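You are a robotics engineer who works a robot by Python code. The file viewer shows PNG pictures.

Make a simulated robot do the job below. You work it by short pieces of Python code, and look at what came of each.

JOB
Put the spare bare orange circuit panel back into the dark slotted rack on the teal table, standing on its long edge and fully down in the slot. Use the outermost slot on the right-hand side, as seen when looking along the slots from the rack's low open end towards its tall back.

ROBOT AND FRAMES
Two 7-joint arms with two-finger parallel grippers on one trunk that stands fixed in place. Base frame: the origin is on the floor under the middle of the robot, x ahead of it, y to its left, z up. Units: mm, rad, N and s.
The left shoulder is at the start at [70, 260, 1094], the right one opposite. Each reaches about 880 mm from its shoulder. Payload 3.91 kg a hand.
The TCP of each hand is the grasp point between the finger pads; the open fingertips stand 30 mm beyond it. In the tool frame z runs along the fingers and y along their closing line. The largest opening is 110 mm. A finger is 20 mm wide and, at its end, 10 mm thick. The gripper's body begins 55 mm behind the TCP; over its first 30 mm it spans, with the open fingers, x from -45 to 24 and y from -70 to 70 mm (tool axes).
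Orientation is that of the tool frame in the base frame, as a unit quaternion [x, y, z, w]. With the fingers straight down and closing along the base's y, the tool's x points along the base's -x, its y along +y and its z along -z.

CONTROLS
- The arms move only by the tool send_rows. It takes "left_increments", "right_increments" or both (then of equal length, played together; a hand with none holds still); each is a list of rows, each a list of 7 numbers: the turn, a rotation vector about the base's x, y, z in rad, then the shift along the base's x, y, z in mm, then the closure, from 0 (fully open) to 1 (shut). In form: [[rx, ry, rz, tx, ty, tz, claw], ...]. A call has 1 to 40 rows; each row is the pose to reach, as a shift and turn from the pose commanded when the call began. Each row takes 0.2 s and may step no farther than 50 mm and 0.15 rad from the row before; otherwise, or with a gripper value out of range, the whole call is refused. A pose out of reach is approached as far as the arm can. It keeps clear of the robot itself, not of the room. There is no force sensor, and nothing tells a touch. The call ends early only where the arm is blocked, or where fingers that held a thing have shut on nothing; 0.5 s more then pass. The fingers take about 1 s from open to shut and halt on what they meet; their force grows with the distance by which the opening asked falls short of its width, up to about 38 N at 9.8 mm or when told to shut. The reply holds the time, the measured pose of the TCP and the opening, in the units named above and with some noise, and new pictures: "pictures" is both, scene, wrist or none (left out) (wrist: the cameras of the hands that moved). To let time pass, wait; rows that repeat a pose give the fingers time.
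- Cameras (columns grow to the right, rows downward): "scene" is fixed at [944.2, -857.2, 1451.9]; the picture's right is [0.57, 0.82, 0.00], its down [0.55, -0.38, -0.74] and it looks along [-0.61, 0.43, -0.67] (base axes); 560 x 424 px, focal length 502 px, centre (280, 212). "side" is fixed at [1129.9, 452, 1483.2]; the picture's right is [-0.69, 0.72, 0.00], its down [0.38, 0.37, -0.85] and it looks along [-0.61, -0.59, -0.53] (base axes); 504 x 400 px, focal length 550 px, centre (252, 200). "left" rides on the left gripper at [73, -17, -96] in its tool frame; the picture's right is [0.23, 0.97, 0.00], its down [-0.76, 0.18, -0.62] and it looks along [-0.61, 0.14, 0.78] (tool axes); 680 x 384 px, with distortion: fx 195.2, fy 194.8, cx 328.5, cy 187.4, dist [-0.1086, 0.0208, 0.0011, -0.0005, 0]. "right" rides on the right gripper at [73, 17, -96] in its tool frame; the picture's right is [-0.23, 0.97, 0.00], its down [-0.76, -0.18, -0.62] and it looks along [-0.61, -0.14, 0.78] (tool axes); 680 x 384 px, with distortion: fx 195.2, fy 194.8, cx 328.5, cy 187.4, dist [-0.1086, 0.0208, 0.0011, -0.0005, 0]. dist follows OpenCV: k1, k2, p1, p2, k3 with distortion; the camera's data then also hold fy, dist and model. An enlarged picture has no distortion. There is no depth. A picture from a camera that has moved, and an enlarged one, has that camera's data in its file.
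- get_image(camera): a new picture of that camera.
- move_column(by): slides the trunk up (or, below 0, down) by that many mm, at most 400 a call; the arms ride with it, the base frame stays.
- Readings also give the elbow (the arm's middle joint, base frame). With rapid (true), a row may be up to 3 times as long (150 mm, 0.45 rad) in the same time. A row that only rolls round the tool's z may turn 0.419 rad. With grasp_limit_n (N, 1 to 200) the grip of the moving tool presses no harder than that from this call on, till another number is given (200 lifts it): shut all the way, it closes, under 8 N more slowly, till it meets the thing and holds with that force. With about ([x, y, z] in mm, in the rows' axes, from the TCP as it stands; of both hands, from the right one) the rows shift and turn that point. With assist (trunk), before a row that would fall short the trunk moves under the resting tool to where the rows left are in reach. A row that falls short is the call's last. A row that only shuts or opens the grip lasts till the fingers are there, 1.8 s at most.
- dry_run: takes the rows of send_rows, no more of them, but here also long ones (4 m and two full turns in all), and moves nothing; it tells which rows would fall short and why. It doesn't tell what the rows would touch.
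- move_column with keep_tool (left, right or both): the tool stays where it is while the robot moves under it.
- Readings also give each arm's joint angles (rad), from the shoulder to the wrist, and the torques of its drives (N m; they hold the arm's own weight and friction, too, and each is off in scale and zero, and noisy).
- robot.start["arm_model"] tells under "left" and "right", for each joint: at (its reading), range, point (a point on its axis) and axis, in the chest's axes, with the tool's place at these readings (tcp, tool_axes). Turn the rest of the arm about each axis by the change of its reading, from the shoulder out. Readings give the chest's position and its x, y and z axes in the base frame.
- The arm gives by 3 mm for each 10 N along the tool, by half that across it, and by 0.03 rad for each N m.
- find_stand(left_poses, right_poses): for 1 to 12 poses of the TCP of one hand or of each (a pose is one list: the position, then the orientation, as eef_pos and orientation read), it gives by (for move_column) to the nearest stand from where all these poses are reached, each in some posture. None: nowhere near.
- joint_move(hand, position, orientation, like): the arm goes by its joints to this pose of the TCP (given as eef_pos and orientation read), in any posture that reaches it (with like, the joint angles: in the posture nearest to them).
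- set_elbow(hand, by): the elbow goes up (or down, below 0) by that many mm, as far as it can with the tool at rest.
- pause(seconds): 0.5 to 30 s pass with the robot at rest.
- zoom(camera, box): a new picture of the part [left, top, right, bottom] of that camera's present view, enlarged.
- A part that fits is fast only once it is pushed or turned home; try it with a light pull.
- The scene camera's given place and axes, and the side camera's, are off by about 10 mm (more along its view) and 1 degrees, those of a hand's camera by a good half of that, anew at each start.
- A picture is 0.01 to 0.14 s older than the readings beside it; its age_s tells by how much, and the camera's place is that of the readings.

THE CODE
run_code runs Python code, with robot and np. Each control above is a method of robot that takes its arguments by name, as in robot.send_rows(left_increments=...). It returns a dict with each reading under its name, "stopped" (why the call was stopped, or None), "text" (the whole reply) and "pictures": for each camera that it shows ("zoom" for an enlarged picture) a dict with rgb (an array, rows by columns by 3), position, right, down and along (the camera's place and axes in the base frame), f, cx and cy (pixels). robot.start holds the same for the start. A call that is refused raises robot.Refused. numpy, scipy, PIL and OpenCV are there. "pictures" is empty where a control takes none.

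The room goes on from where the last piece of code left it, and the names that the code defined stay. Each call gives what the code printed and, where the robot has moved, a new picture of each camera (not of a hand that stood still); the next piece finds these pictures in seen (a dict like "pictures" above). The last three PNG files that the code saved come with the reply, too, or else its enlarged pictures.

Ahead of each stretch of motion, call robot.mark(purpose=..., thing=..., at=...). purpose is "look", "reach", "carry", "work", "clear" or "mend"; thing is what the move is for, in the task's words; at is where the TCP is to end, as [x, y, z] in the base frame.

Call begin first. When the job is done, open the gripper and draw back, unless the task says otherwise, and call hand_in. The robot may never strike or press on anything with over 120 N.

Request:
begin()

```text
The code runs in /workdir/runs/start0.
clock: 0.0
left_eef_pos: [524.5, -60.4, 982.2]
left_orientation: [0.0, 1.0, 0.0, 0.0]
left_gripper_width: 109.8
left_joint angles: [2.264, -0.267, -2.229, 1.354, -0.836, 0.82, -3.002]
left_joint torques: [20.3, 8.13, 4.03, -4.9, 0.03, -0.08, -0.14]
left_elbow: [357.2, 134.7, 1308.9]
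right_eef_pos: [406.0, -487.4, 1013.3]
right_orientation: [0.0, 1.0, 0.0, 0.0]
right_gripper_width: 109.9
right_joint angles: [-0.278, 2.281, 0.253, 1.988, -1.169, 0.569, 2.302]
right_joint torques: [10.84, 12.61, 3.86, -3.18, 0.13, 0.11, -0.04]
right_elbow: [167.0, -539.8, 1329.2]
trunk travel left (down, up): [-604.0, 336.0]
chest position: [-1.0, 0.6, 1094.9]
chest axes: [[1.0, 0.0, -0.0002], [0.0, 1.0, 0.0003], [0.0002, -0.0003, 1.0]]
at 0 s; pictures: scene, right, left, side
```

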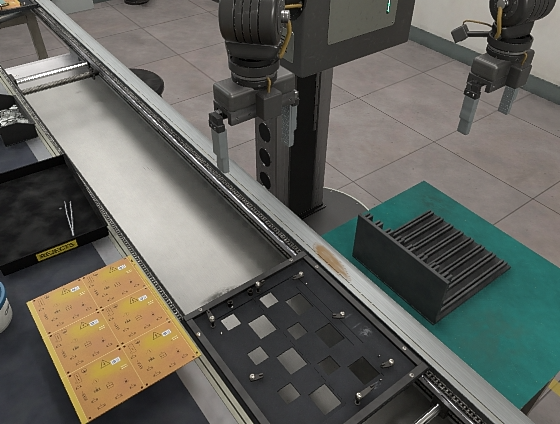

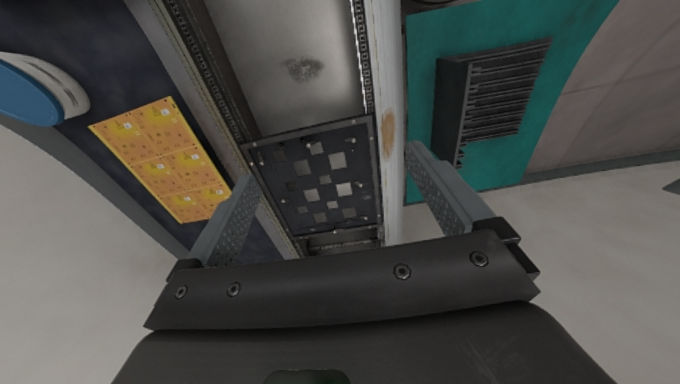

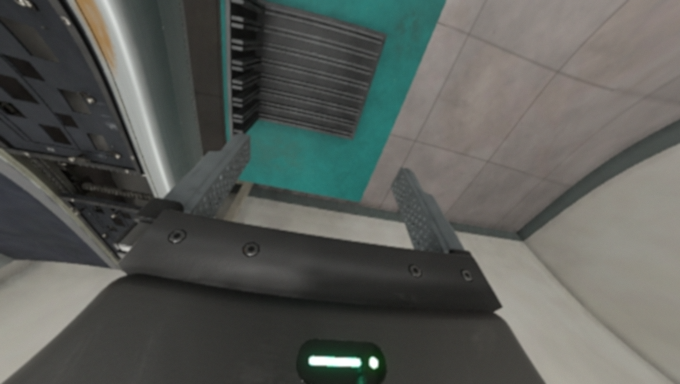

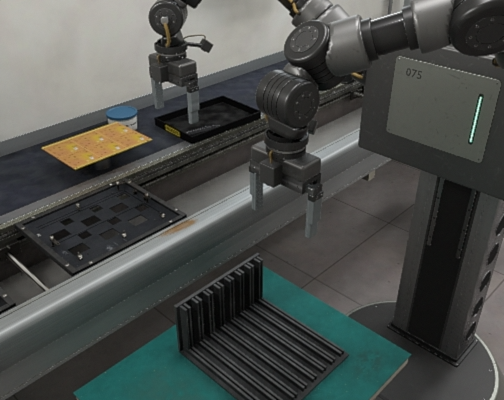

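```python
from PIL import Image
import json
print(robot.start.keys())
print(robot.start["arm_model"])
P0=robot.start["pictures"]
for k,v in P0.items():
    print(k,{a:b for a,b in v.items() if a!='rgb'})
z1=robot.zoom(camera="scene",box=[10,240,220,424])
z2=robot.zoom(camera="side",box=[30,100,170,200])
z3=robot.zoom(camera="scene",box=[340,190,520,335])
for z in (z1,z2,z3):
    print({a:(b if a!='rgb' else b.shape) for a,b in z['pictures']['zoom'].items()})
```

```text
dict_keys(['stopped', 'text', 'clock', 'left_eef_pos', 'left_orientation', 'left_gripper_width', 'left_joint angles', 'left_joint torques', 'left_elbow', 'right_eef_pos', 'right_orientation', 'right_gripper_width', 'right_joint angles', 'right_joint torques', 'right_elbow', 'trunk travel left (down, up)', 'chest position', 'chest axes', 'pictures', 'arm_model'])
{'left': {'at': [2.26334, -0.26738, -2.22809, 1.3549, -0.83566, 0.81978, -3.00284], 'range': [[-1.15192, 2.96706], [-0.40143, 2.56563], [-2.56563, 2.56563], [0.03491, 2.51327], [-1.46608, 1.46608], [-2.00713, 2.00713], [-3.00197, 3.00197]], 'point': [[69.8, 188.1, 0.0], [69.8, 260.4, 0.0], [154.1, 230.5, 69.9], [357.8, 136.9, 214.4], [467.6, -52.3, 130.9], [523.7, -60.2, 78.0], [523.7, -60.2, 23.0]], 'axis': [[0.0, -1.0, 0.0003], [-0.6386, 0.0002, 0.7695], [-0.7422, 0.264, -0.616], [0.6298, 0.5891, -0.5063], [-0.6758, 0.0943, -0.731], [0.1383, 0.9904, -0.0001], [0.0, 0.0001, 1.0]], 'slides': [False, False, False, False, False, False, False], 'tcp': [523.8, -60.2, -112.0], 'tool_axes': [[-1.0, -0.0001, 0.0], [-0.0001, 1.0, -0.0001], [0.0, -0.0001, -1.0]]}, 'right': {'at': [-0.27803, 2.2808, 0.25395, 1.98793, -1.16885, 0.56985, 2.30174], 'range': [[-1.15192, 2.96706], [-0.40143, 2.56563], [-2.56563, 2.56563], [0.03491, 2.51327], [-1.46608, 1.46608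], [-2.00713, 2.00713], [-3.00197, 3.00197]], 'point': [[69.8, -187.5, 0.1], [69.8, -259.9, 0.2], [90.1, -345.9, 71.3], [168.0, -541.7, 234.9], [377.1, -455.1, 175.2], [405.1, -486.3, 109.9], [405.1, -486.3, 54.9]], 'axis': [[0.0, -1.0, 0.0003], [-0.9617, 0.0001, 0.2742], [0.1788, -0.7582, 0.627], [-0.0403, 0.6311, 0.7746], [0.5617, -0.6269, 0.5399], [0.7447, 0.6674, 0.0], [0.0004, -0.0004, -1.0]], 'slides': [False, False, False, False, False, False, False], 'tcp': [405.2, -486.3, -80.1], 'tool_axes': [[-1.0, 0.0003, -0.0004], [0.0003, 1.0, -0.0004], [0.0004, -0.0004, -1.0]]}}
scene {'position': array([ 944.2, -857.2, 1451.9]), 'right': array([0.573 , 0.8196, 0.    ]), 'down': array([ 0.5492, -0.3839, -0.7423]), 'along': array([-0.6084,  0.4253, -0.67  ]), 'f': 502.4, 'cx': 280.0, 'cy': 212.0, 'age_s': 0.031}
right {'position': array([ 332.8, -469.6, 1109.3]), 'right': array([ 2.277e-01,  9.738e-01, -2.000e-04]), 'down': array([ 0.7611, -0.1779,  0.6238]), 'along': array([ 0.6073, -0.1422, -0.7816]), 'f': 195.2, 'cx': 328.5, 'cy': 187.4, 'fy': 194.8, 'dist': array([-0.1086,  0.0208,  0.0011, -0.0005,  0.    ]), 'model': 'radial', 'age_s': 0.045}
left {'position': array([ 453.4,  -77.8, 1078.8]), 'right': array([-0.2279,  0.9737,  0.0015]), 'down': array([0.7614, 0.1772, 0.6237]), 'along': array([ 0.607 ,  0.1434, -0.7817]), 'f': 195.2, 'cx': 328.5, 'cy': 187.4, 'fy': 194.8, 'dist': array([-0.1086,  0.0208,  0.0011, -0.0005,  0.    ]), 'model': 'radial', 'age_s': 0.027}
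side {'position': array([1129.9,  452. , 1483.2]), 'right': array([-0.6947,  0.7193,  0.    ]), 'down': array([ 0.3794,  0.3664, -0.8496]), 'along': array([-0.6111, -0.5902, -0.5274]), 'f': 549.5, 'cx': 252.0, 'cy': 200.0, 'age_s': 0.021}
{'position': array([ 944.2, -857.2, 1451.9]), 'right': array([0.573 , 0.8196, 0.    ]), 'down': array([ 0.5492, -0.3839, -0.7423]), 'along': array([-0.6084,  0.4253, -0.67  ]), 'f': 1157.7, 'cx': 645.2, 'cy': -64.5, 'age_s': 0.031, 'rgb': (424, 560, 3)}
{'position': array([1129.9,  452. , 1483.2]), 'right': array([-0.6947,  0.7193,  0.    ]), 'down': array([ 0.3794,  0.3664, -0.8496]), 'along': array([-0.6111, -0.5902, -0.5274]), 'f': 1978.2, 'cx': 799.2, 'cy': 380.0, 'age_s': 0.021, 'rgb': (400, 504, 3)}
{'position': array([ 944.2, -857.2, 1451.9]), 'right': array([0.573 , 0.8196, 0.    ]), 'down': array([ 0.5492, -0.3839, -0.7423]), 'along': array([-0.6084,  0.4253, -0.67  ]), 'f': 1469.1, 'cx': -158.6, 'cy': 64.3, 'age_s': 0.031, 'rgb': (424, 560, 3)}
at 0 s; pictures: 002_zoom.png, 003_zoom.png, 004_zoom.png
```

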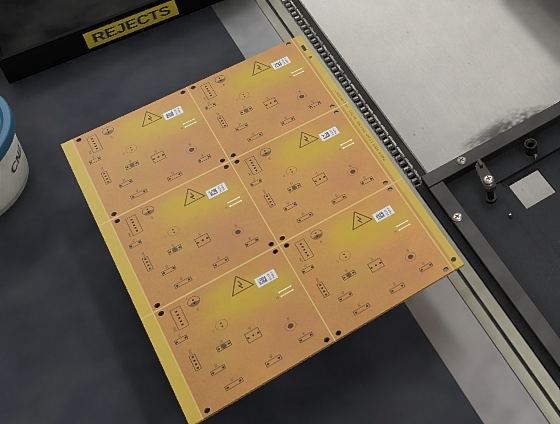

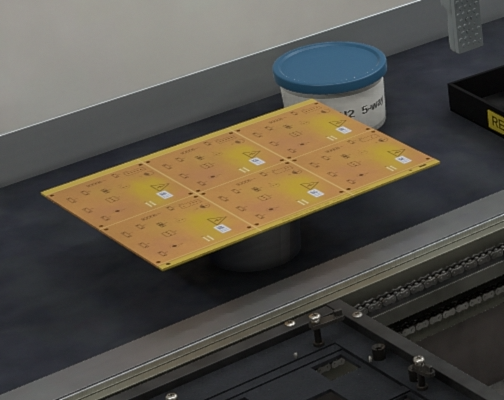

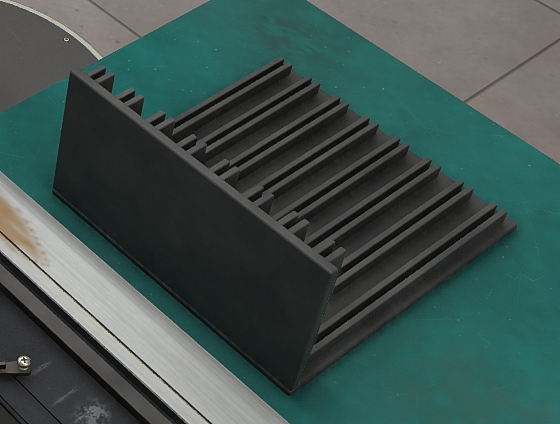

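```python
z4=robot.zoom(camera="side",box=[165,245,360,400])
z5=robot.zoom(camera="left",box=[210,0,410,150])
z6=robot.zoom(camera="right",box=[70,80,260,240])
for z in (z4,z5,z6):
    print({a:(b if a!='rgb' else b.shape) for a,b in z['pictures']['zoom'].items()})
```

```text
{'position': array([1129.9,  452. , 1483.2]), 'right': array([-0.6947,  0.7193,  0.    ]), 'down': array([ 0.3794,  0.3664, -0.8496]), 'along': array([-0.6111, -0.5902, -0.5274]), 'f': 1418.1, 'cx': 224.9, 'cy': -116.1, 'age_s': 0.021, 'rgb': (400, 504, 3)}
{'position': array([ 453.4,  -77.8, 1078.8]), 'right': array([-0.2279,  0.9737,  0.0015]), 'down': array([0.7614, 0.1772, 0.6237]), 'along': array([ 0.607 ,  0.1434, -0.7817]), 'f': 423.2, 'cx': 386.9, 'cy': 466.6, 'age_s': 0.027, 'rgb': (385, 680, 3)}
{'position': array([ 332.8, -469.6, 1109.3]), 'right': array([ 2.277e-01,  9.738e-01, -2.000e-04]), 'down': array([ 0.7611, -0.1779,  0.6238]), 'along': array([ 0.6073, -0.1422, -0.7816]), 'f': 402.8, 'cx': 721.9, 'cy': 259.8, 'age_s': 0.045, 'rgb': (385, 680, 3)}
at 0 s; pictures: 005_zoom.png, 006_zoom.png, 007_zoom.png
```

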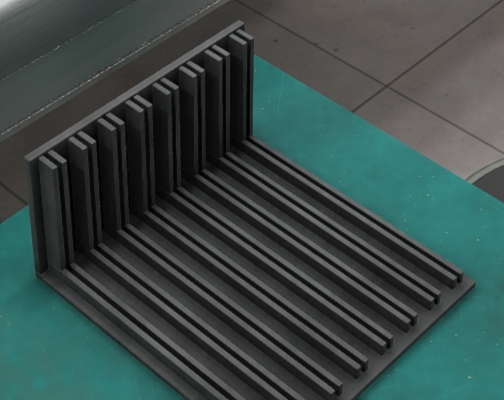

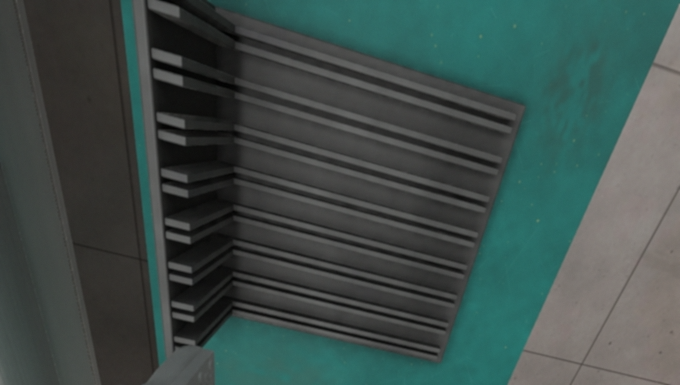

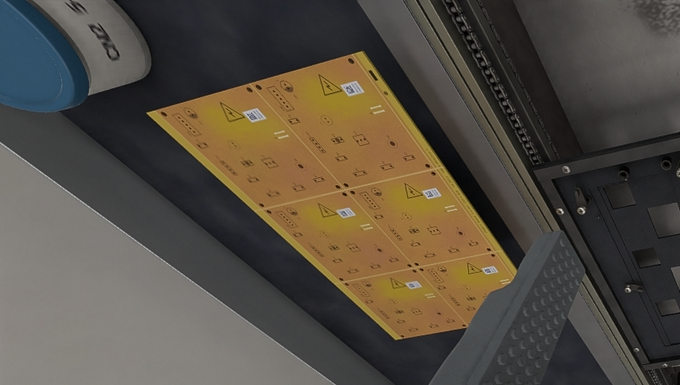

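```python
import cv2
from scipy.spatial.transform import Rotation as Rot
np.set_printoptions(precision=2,suppress=True,linewidth=160)
def cam(z): return z['pictures']['zoom']
def ray(c,uv):
    if 'dist' in c and c['dist'] is not None:
        K=np.array([[c['f'],0,c['cx']],[0,c.get('fy',c['f']),c['cy']],[0,0,1]])
        x,y=cv2.undistortPointsIter(np.array([[uv]],float),K,np.array(c['dist'],float),None,None,(cv2.TERM_CRITERIA_COUNT|cv2.TERM_CRITERIA_EPS,100,1e-9))[0,0]
    else:
        x=(uv[0]-c['cx'])/c['f'];y=(uv[1]-c['cy'])/c['f']
    d=c['along']+x*c['right']+y*c['down']
    return np.array(c['position'],float),d/np.linalg.norm(d)
def tri(*obs):
    A=np.zeros((3,3));b=np.zeros(3);rs=[ray(c,uv) for c,uv in obs]
    for o,d in rs:
        M=np.eye(3)-np.outer(d,d);A+=M;b+=M@o
    p=np.linalg.solve(A,b)
    return p,np.array([np.linalg.norm(np.cross(p-o,d)) for o,d in rs])
def onz(c,uv,z):
    o,d=ray(c,uv);return o+d*(z-o[2])/d[2]
def proj(c,p):
    q=np.array(p,float)-c['position'];v=np.array([q@c['right'],q@c['down'],q@c['along']]).T
    if 'dist' in c and c['dist'] is not None:
        K=np.array([[c['f'],0,c['cx']],[0,c.get('fy',c['f']),c['cy']],[0,0,1]])
        return cv2.projectPoints(v.reshape(-1,3),np.zeros(3),np.zeros(3),K,np.array(c['dist'],float))[0].squeeze()
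    v=v.reshape(-1,3)
    return np.c_[c['cx']+c['f']*v[:,0]/v[:,2],c['cy']+c['f']*v[:,1]/v[:,2]].squeeze()
c1,c2,c3,c4,c5,c6=map(cam,(z1,z2,z3,z4,z5,z6))
A=tri((c1,(61,143)),(c2,(315,99)),(c6,(147,113)));print(A, tri((c1,(61,143)),(c2,(315,99))))
B=tri((c1,(300,36)),(c2,(440,162)),(c6,(363,51)));print(B,tri((c1,(300,36)),(c2,(440,162))))
C=tri((c1,(463,265)),(c2,(162,268)));print(C)
D=tri((c2,(41,193)),(c6,(396,339)));print(D)
for a,b in ((A,B),(B,C),(C,D),(D,A)): print(np.linalg.norm(a[0]-b[0]))
# rack
print('base open -x',tri((c4,(475,281)),(c5,(525,104))))
print('base open +x',tri((c3,(518,226)),(c5,(441,361))))
print('back top -x',tri((c3,(72,71)),(c4,(240,20))))
print('back top +x',tri((c3,(332,274)),(c4,(25,157))))
print('back bottom +x',tri((c3,(290,394)),(c4,(36,277))))
```

```text
(array([ 323.87, -895.47,  819.15]), array([ 9.18,  8.41, 10.58])) (array([ 309.05, -902.82,  811.03]), array([1.83, 1.83]))
(array([ 324.14, -721.75,  816.98]), array([12.58,  5.42, 13.41])) (array([ 310.46, -729.18,  811.88]), array([2.69, 2.69]))
(array([ 556.96, -723.02,  816.4 ]), array([3.25, 3.25]))
(array([ 571.81, -871.46,  830.38]), array([3.86, 3.86]))
173.734926996132
232.8205392486096
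149.84192316452183
249.34602748015465
base open -x (array([408.83,  35.58, 601.86]), array([1.66, 1.66]))
base open +x (array([633.59,  20.53, 605.15]), array([19.63, 19.63]))
back top -x (array([ 379.72, -249.11,  706.27]), array([5.45, 5.45]))
back top +x (array([ 628.68, -245.13,  710.19]), array([7.56, 7.56]))
back bottom +x (array([ 628.98, -244.14,  576.87]), array([8.7, 8.7]))
at 0 s; pictures: none, as the robot has not moved
```

```python
import os
Z={}
def zm(name,camera,box,save=True,scale=2,gamma=1.0):
    r=robot.zoom(camera=camera,box=[int(b) for b in box]);c=dict(cam(r));c['camera']=camera;Z[name]=c
    if save: show(name,scale,gamma)
    return c
def show(name,scale=2,gamma=1.0,pts=None):
    im=Z[name]['rgb'].astype(float)/255
    im=(im**gamma*255).astype(np.uint8)
    im=cv2.resize(im,None,fx=scale,fy=scale,interpolation=cv2.INTER_CUBIC)
    if pts is not None:
        for p in np.atleast_2d(pts):
            cv2.drawMarker(im,(int(round((p[0]+.5)*scale-.5)),int(round((p[1]+.5)*scale-.5))),(255,0,0),cv2.MARKER_CROSS,10,1)
    Image.fromarray(im).save(name+'.png')
zm('sc_rh','scene',[190,70,320,180],gamma=.7)
zm('sc_lh','scene',[435,40,560,140],gamma=.7)
zm('si_rh','side',[130,40,230,130],gamma=.7)
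zm('si_lh','side',[230,140,345,245],gamma=.7)
zm('sc_pal','scene',[175,245,435,424],gamma=.7)
zm('si_pal','side',[10,165,200,290],gamma=.7)
zm('r_pal','right',[230,100,400,250],gamma=.7)
print(os.listdir('.'))
```

```text
['now.json', '.link', 'r_pal.png', 'si_rh.png', 'sc_rh.png', '.new', '.mark', '.shown', 'sc_pal.png', 'sc_lh.png', 'printed.txt', 'si_lh.png', 'pics', 'si_pal.png']
at 0 s; pictures: sc_pal.png, si_pal.png, r_pal.png
```

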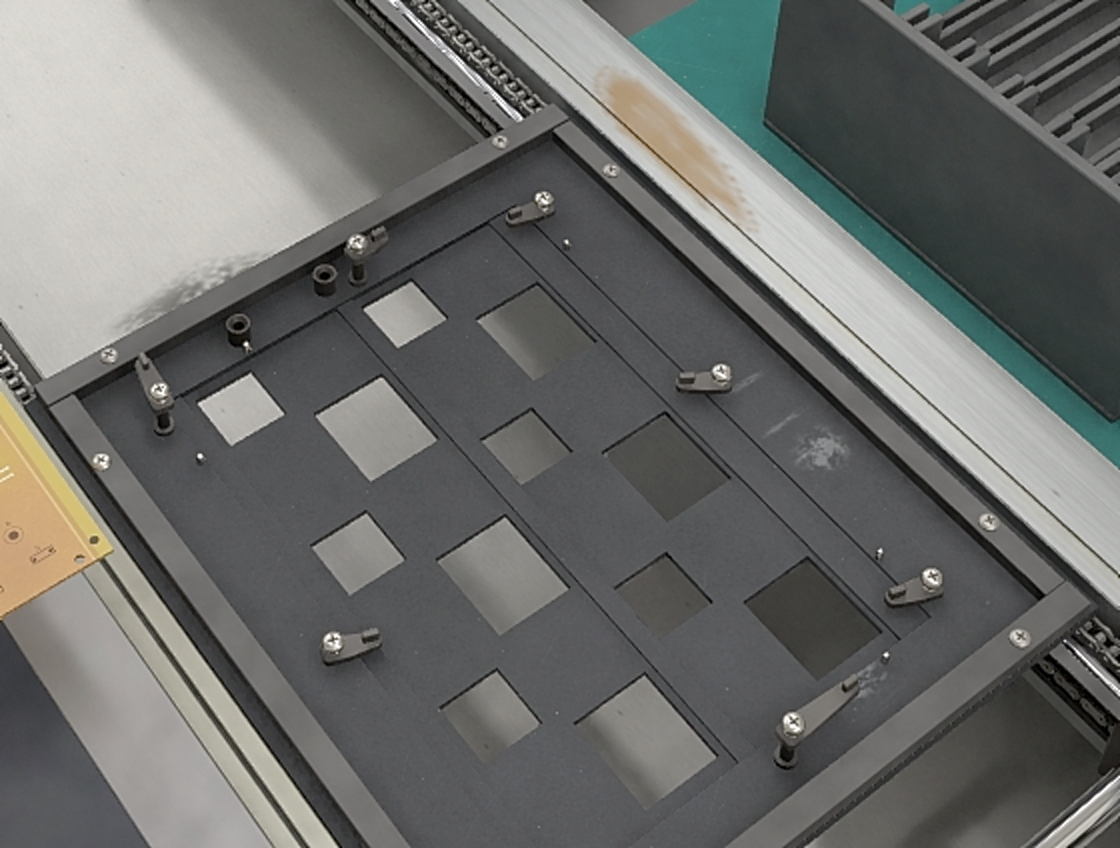

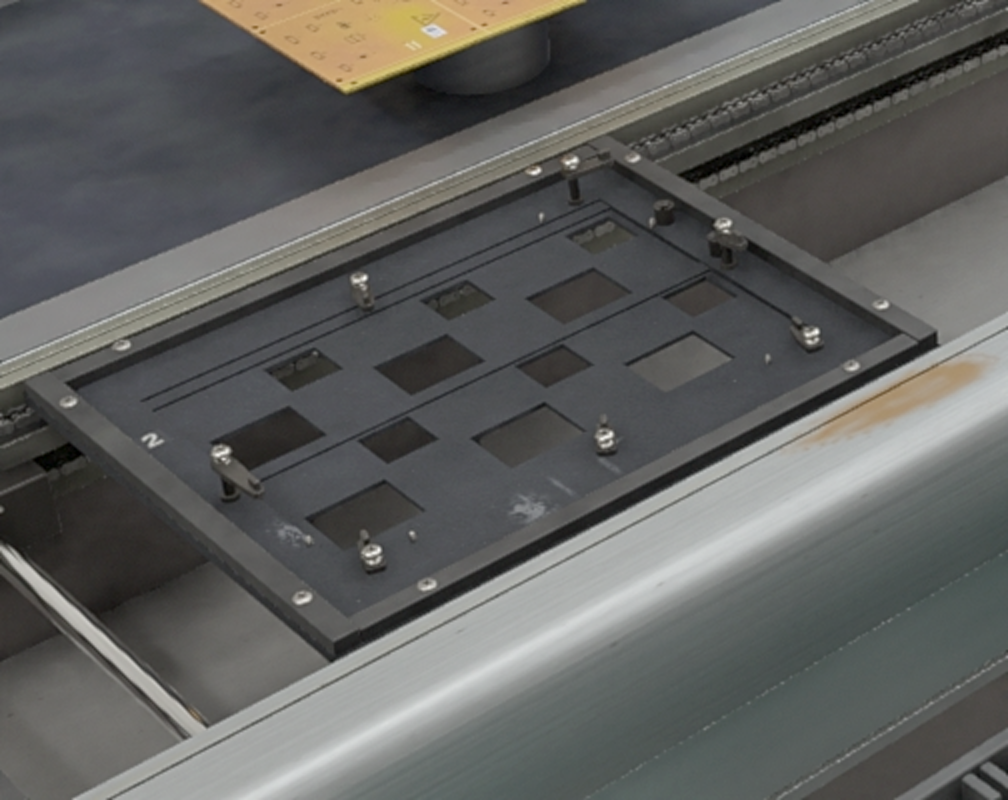

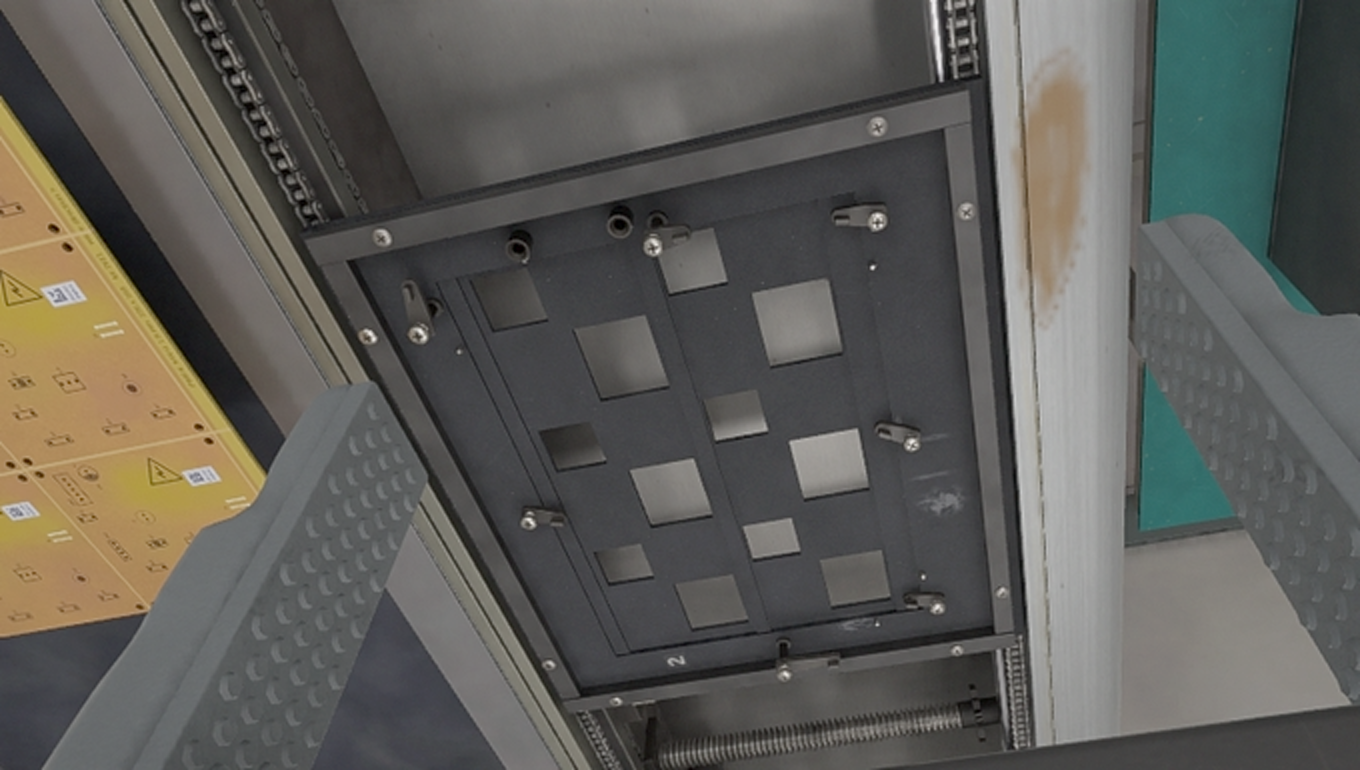

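View /workdir/runs/start0/sc_rh.png

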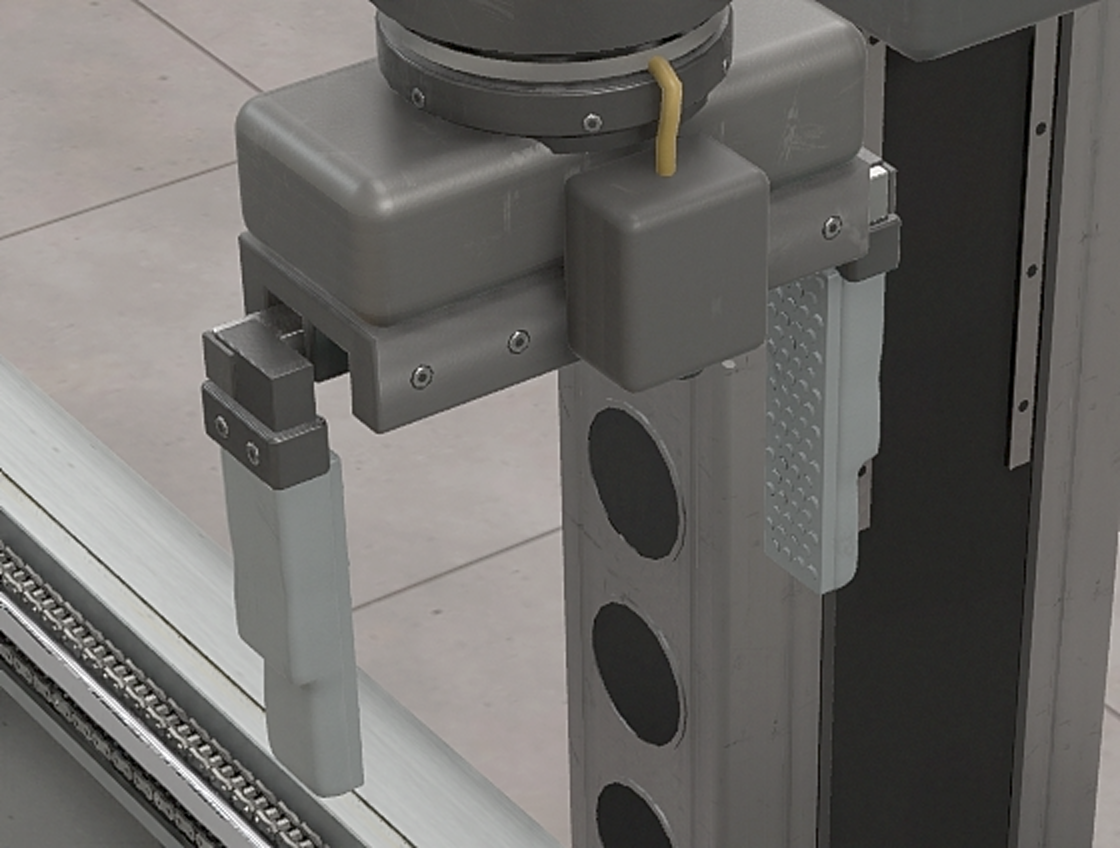

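View /workdir/runs/start0/sc_lh.png

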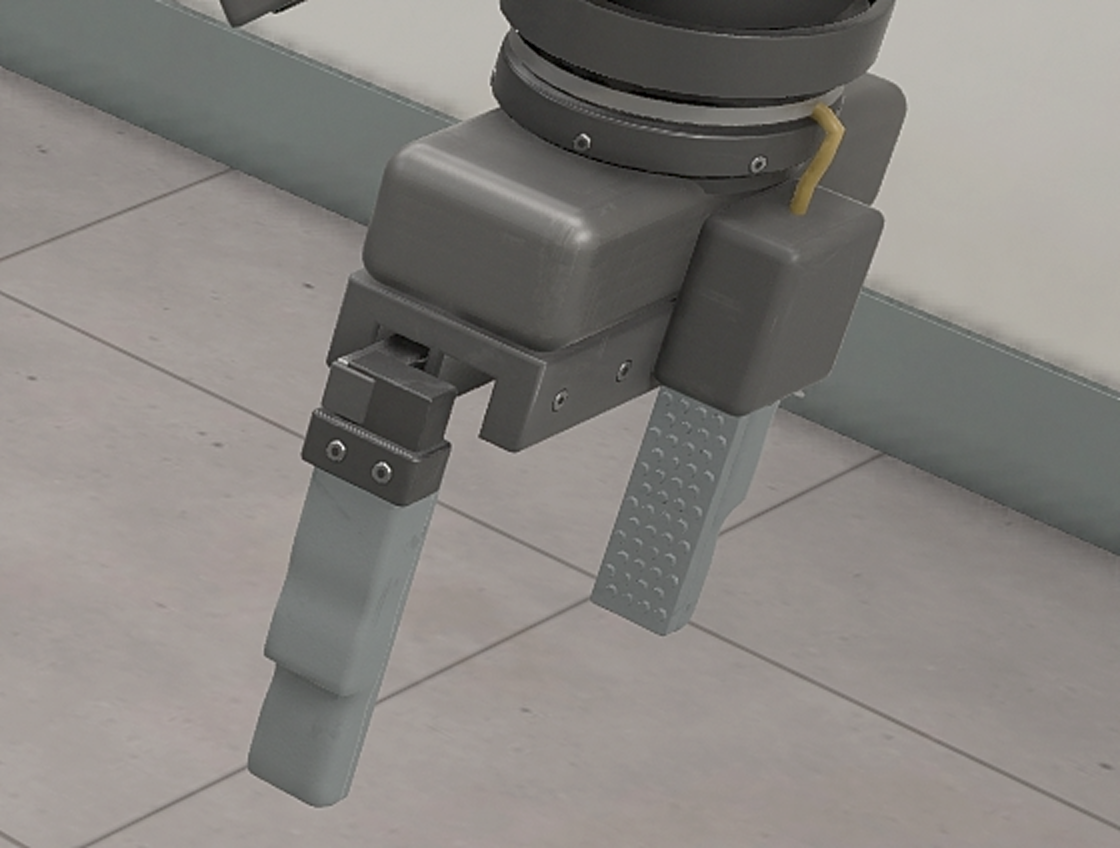

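View /workdir/runs/start0/si_rh.png

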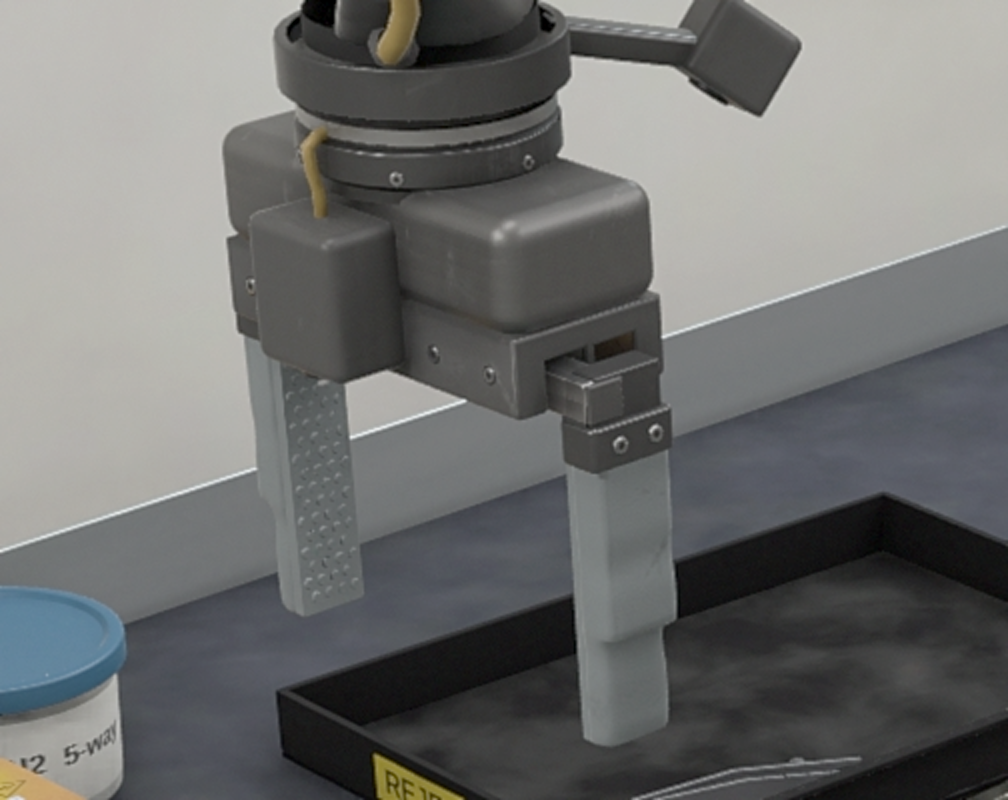

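View /workdir/runs/start0/si_lh.png

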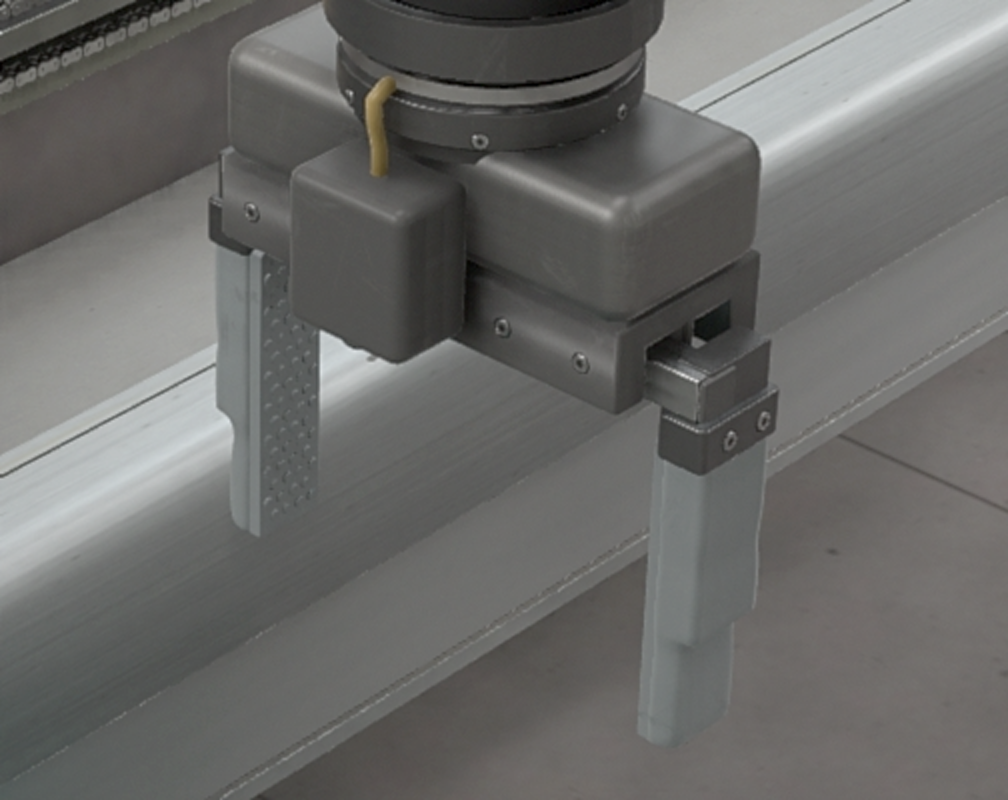

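```python
zm('l_pal','left',[0,0,200,190],gamma=.7)
zm('l_fin','left',[170,110,490,290],gamma=.7)
zm('r_rack','right',[425,25,565,180],gamma=.6)
zm('sc_pan','scene',[15,250,215,424],gamma=1)
zm('si_pan','side',[36,105,158,185],gamma=.8)
zm('r_pan','right',[80,88,240,230],gamma=1)
zm('sc_rack','scene',[345,200,515,330],gamma=.6)
zm('si_rack','side',[170,248,352,400],gamma=.6)
zm('l_rack','left',[215,0,395,145],gamma=.6)
```

```text
at 0 s; pictures: sc_rack.png, si_rack.png, l_rack.png
```

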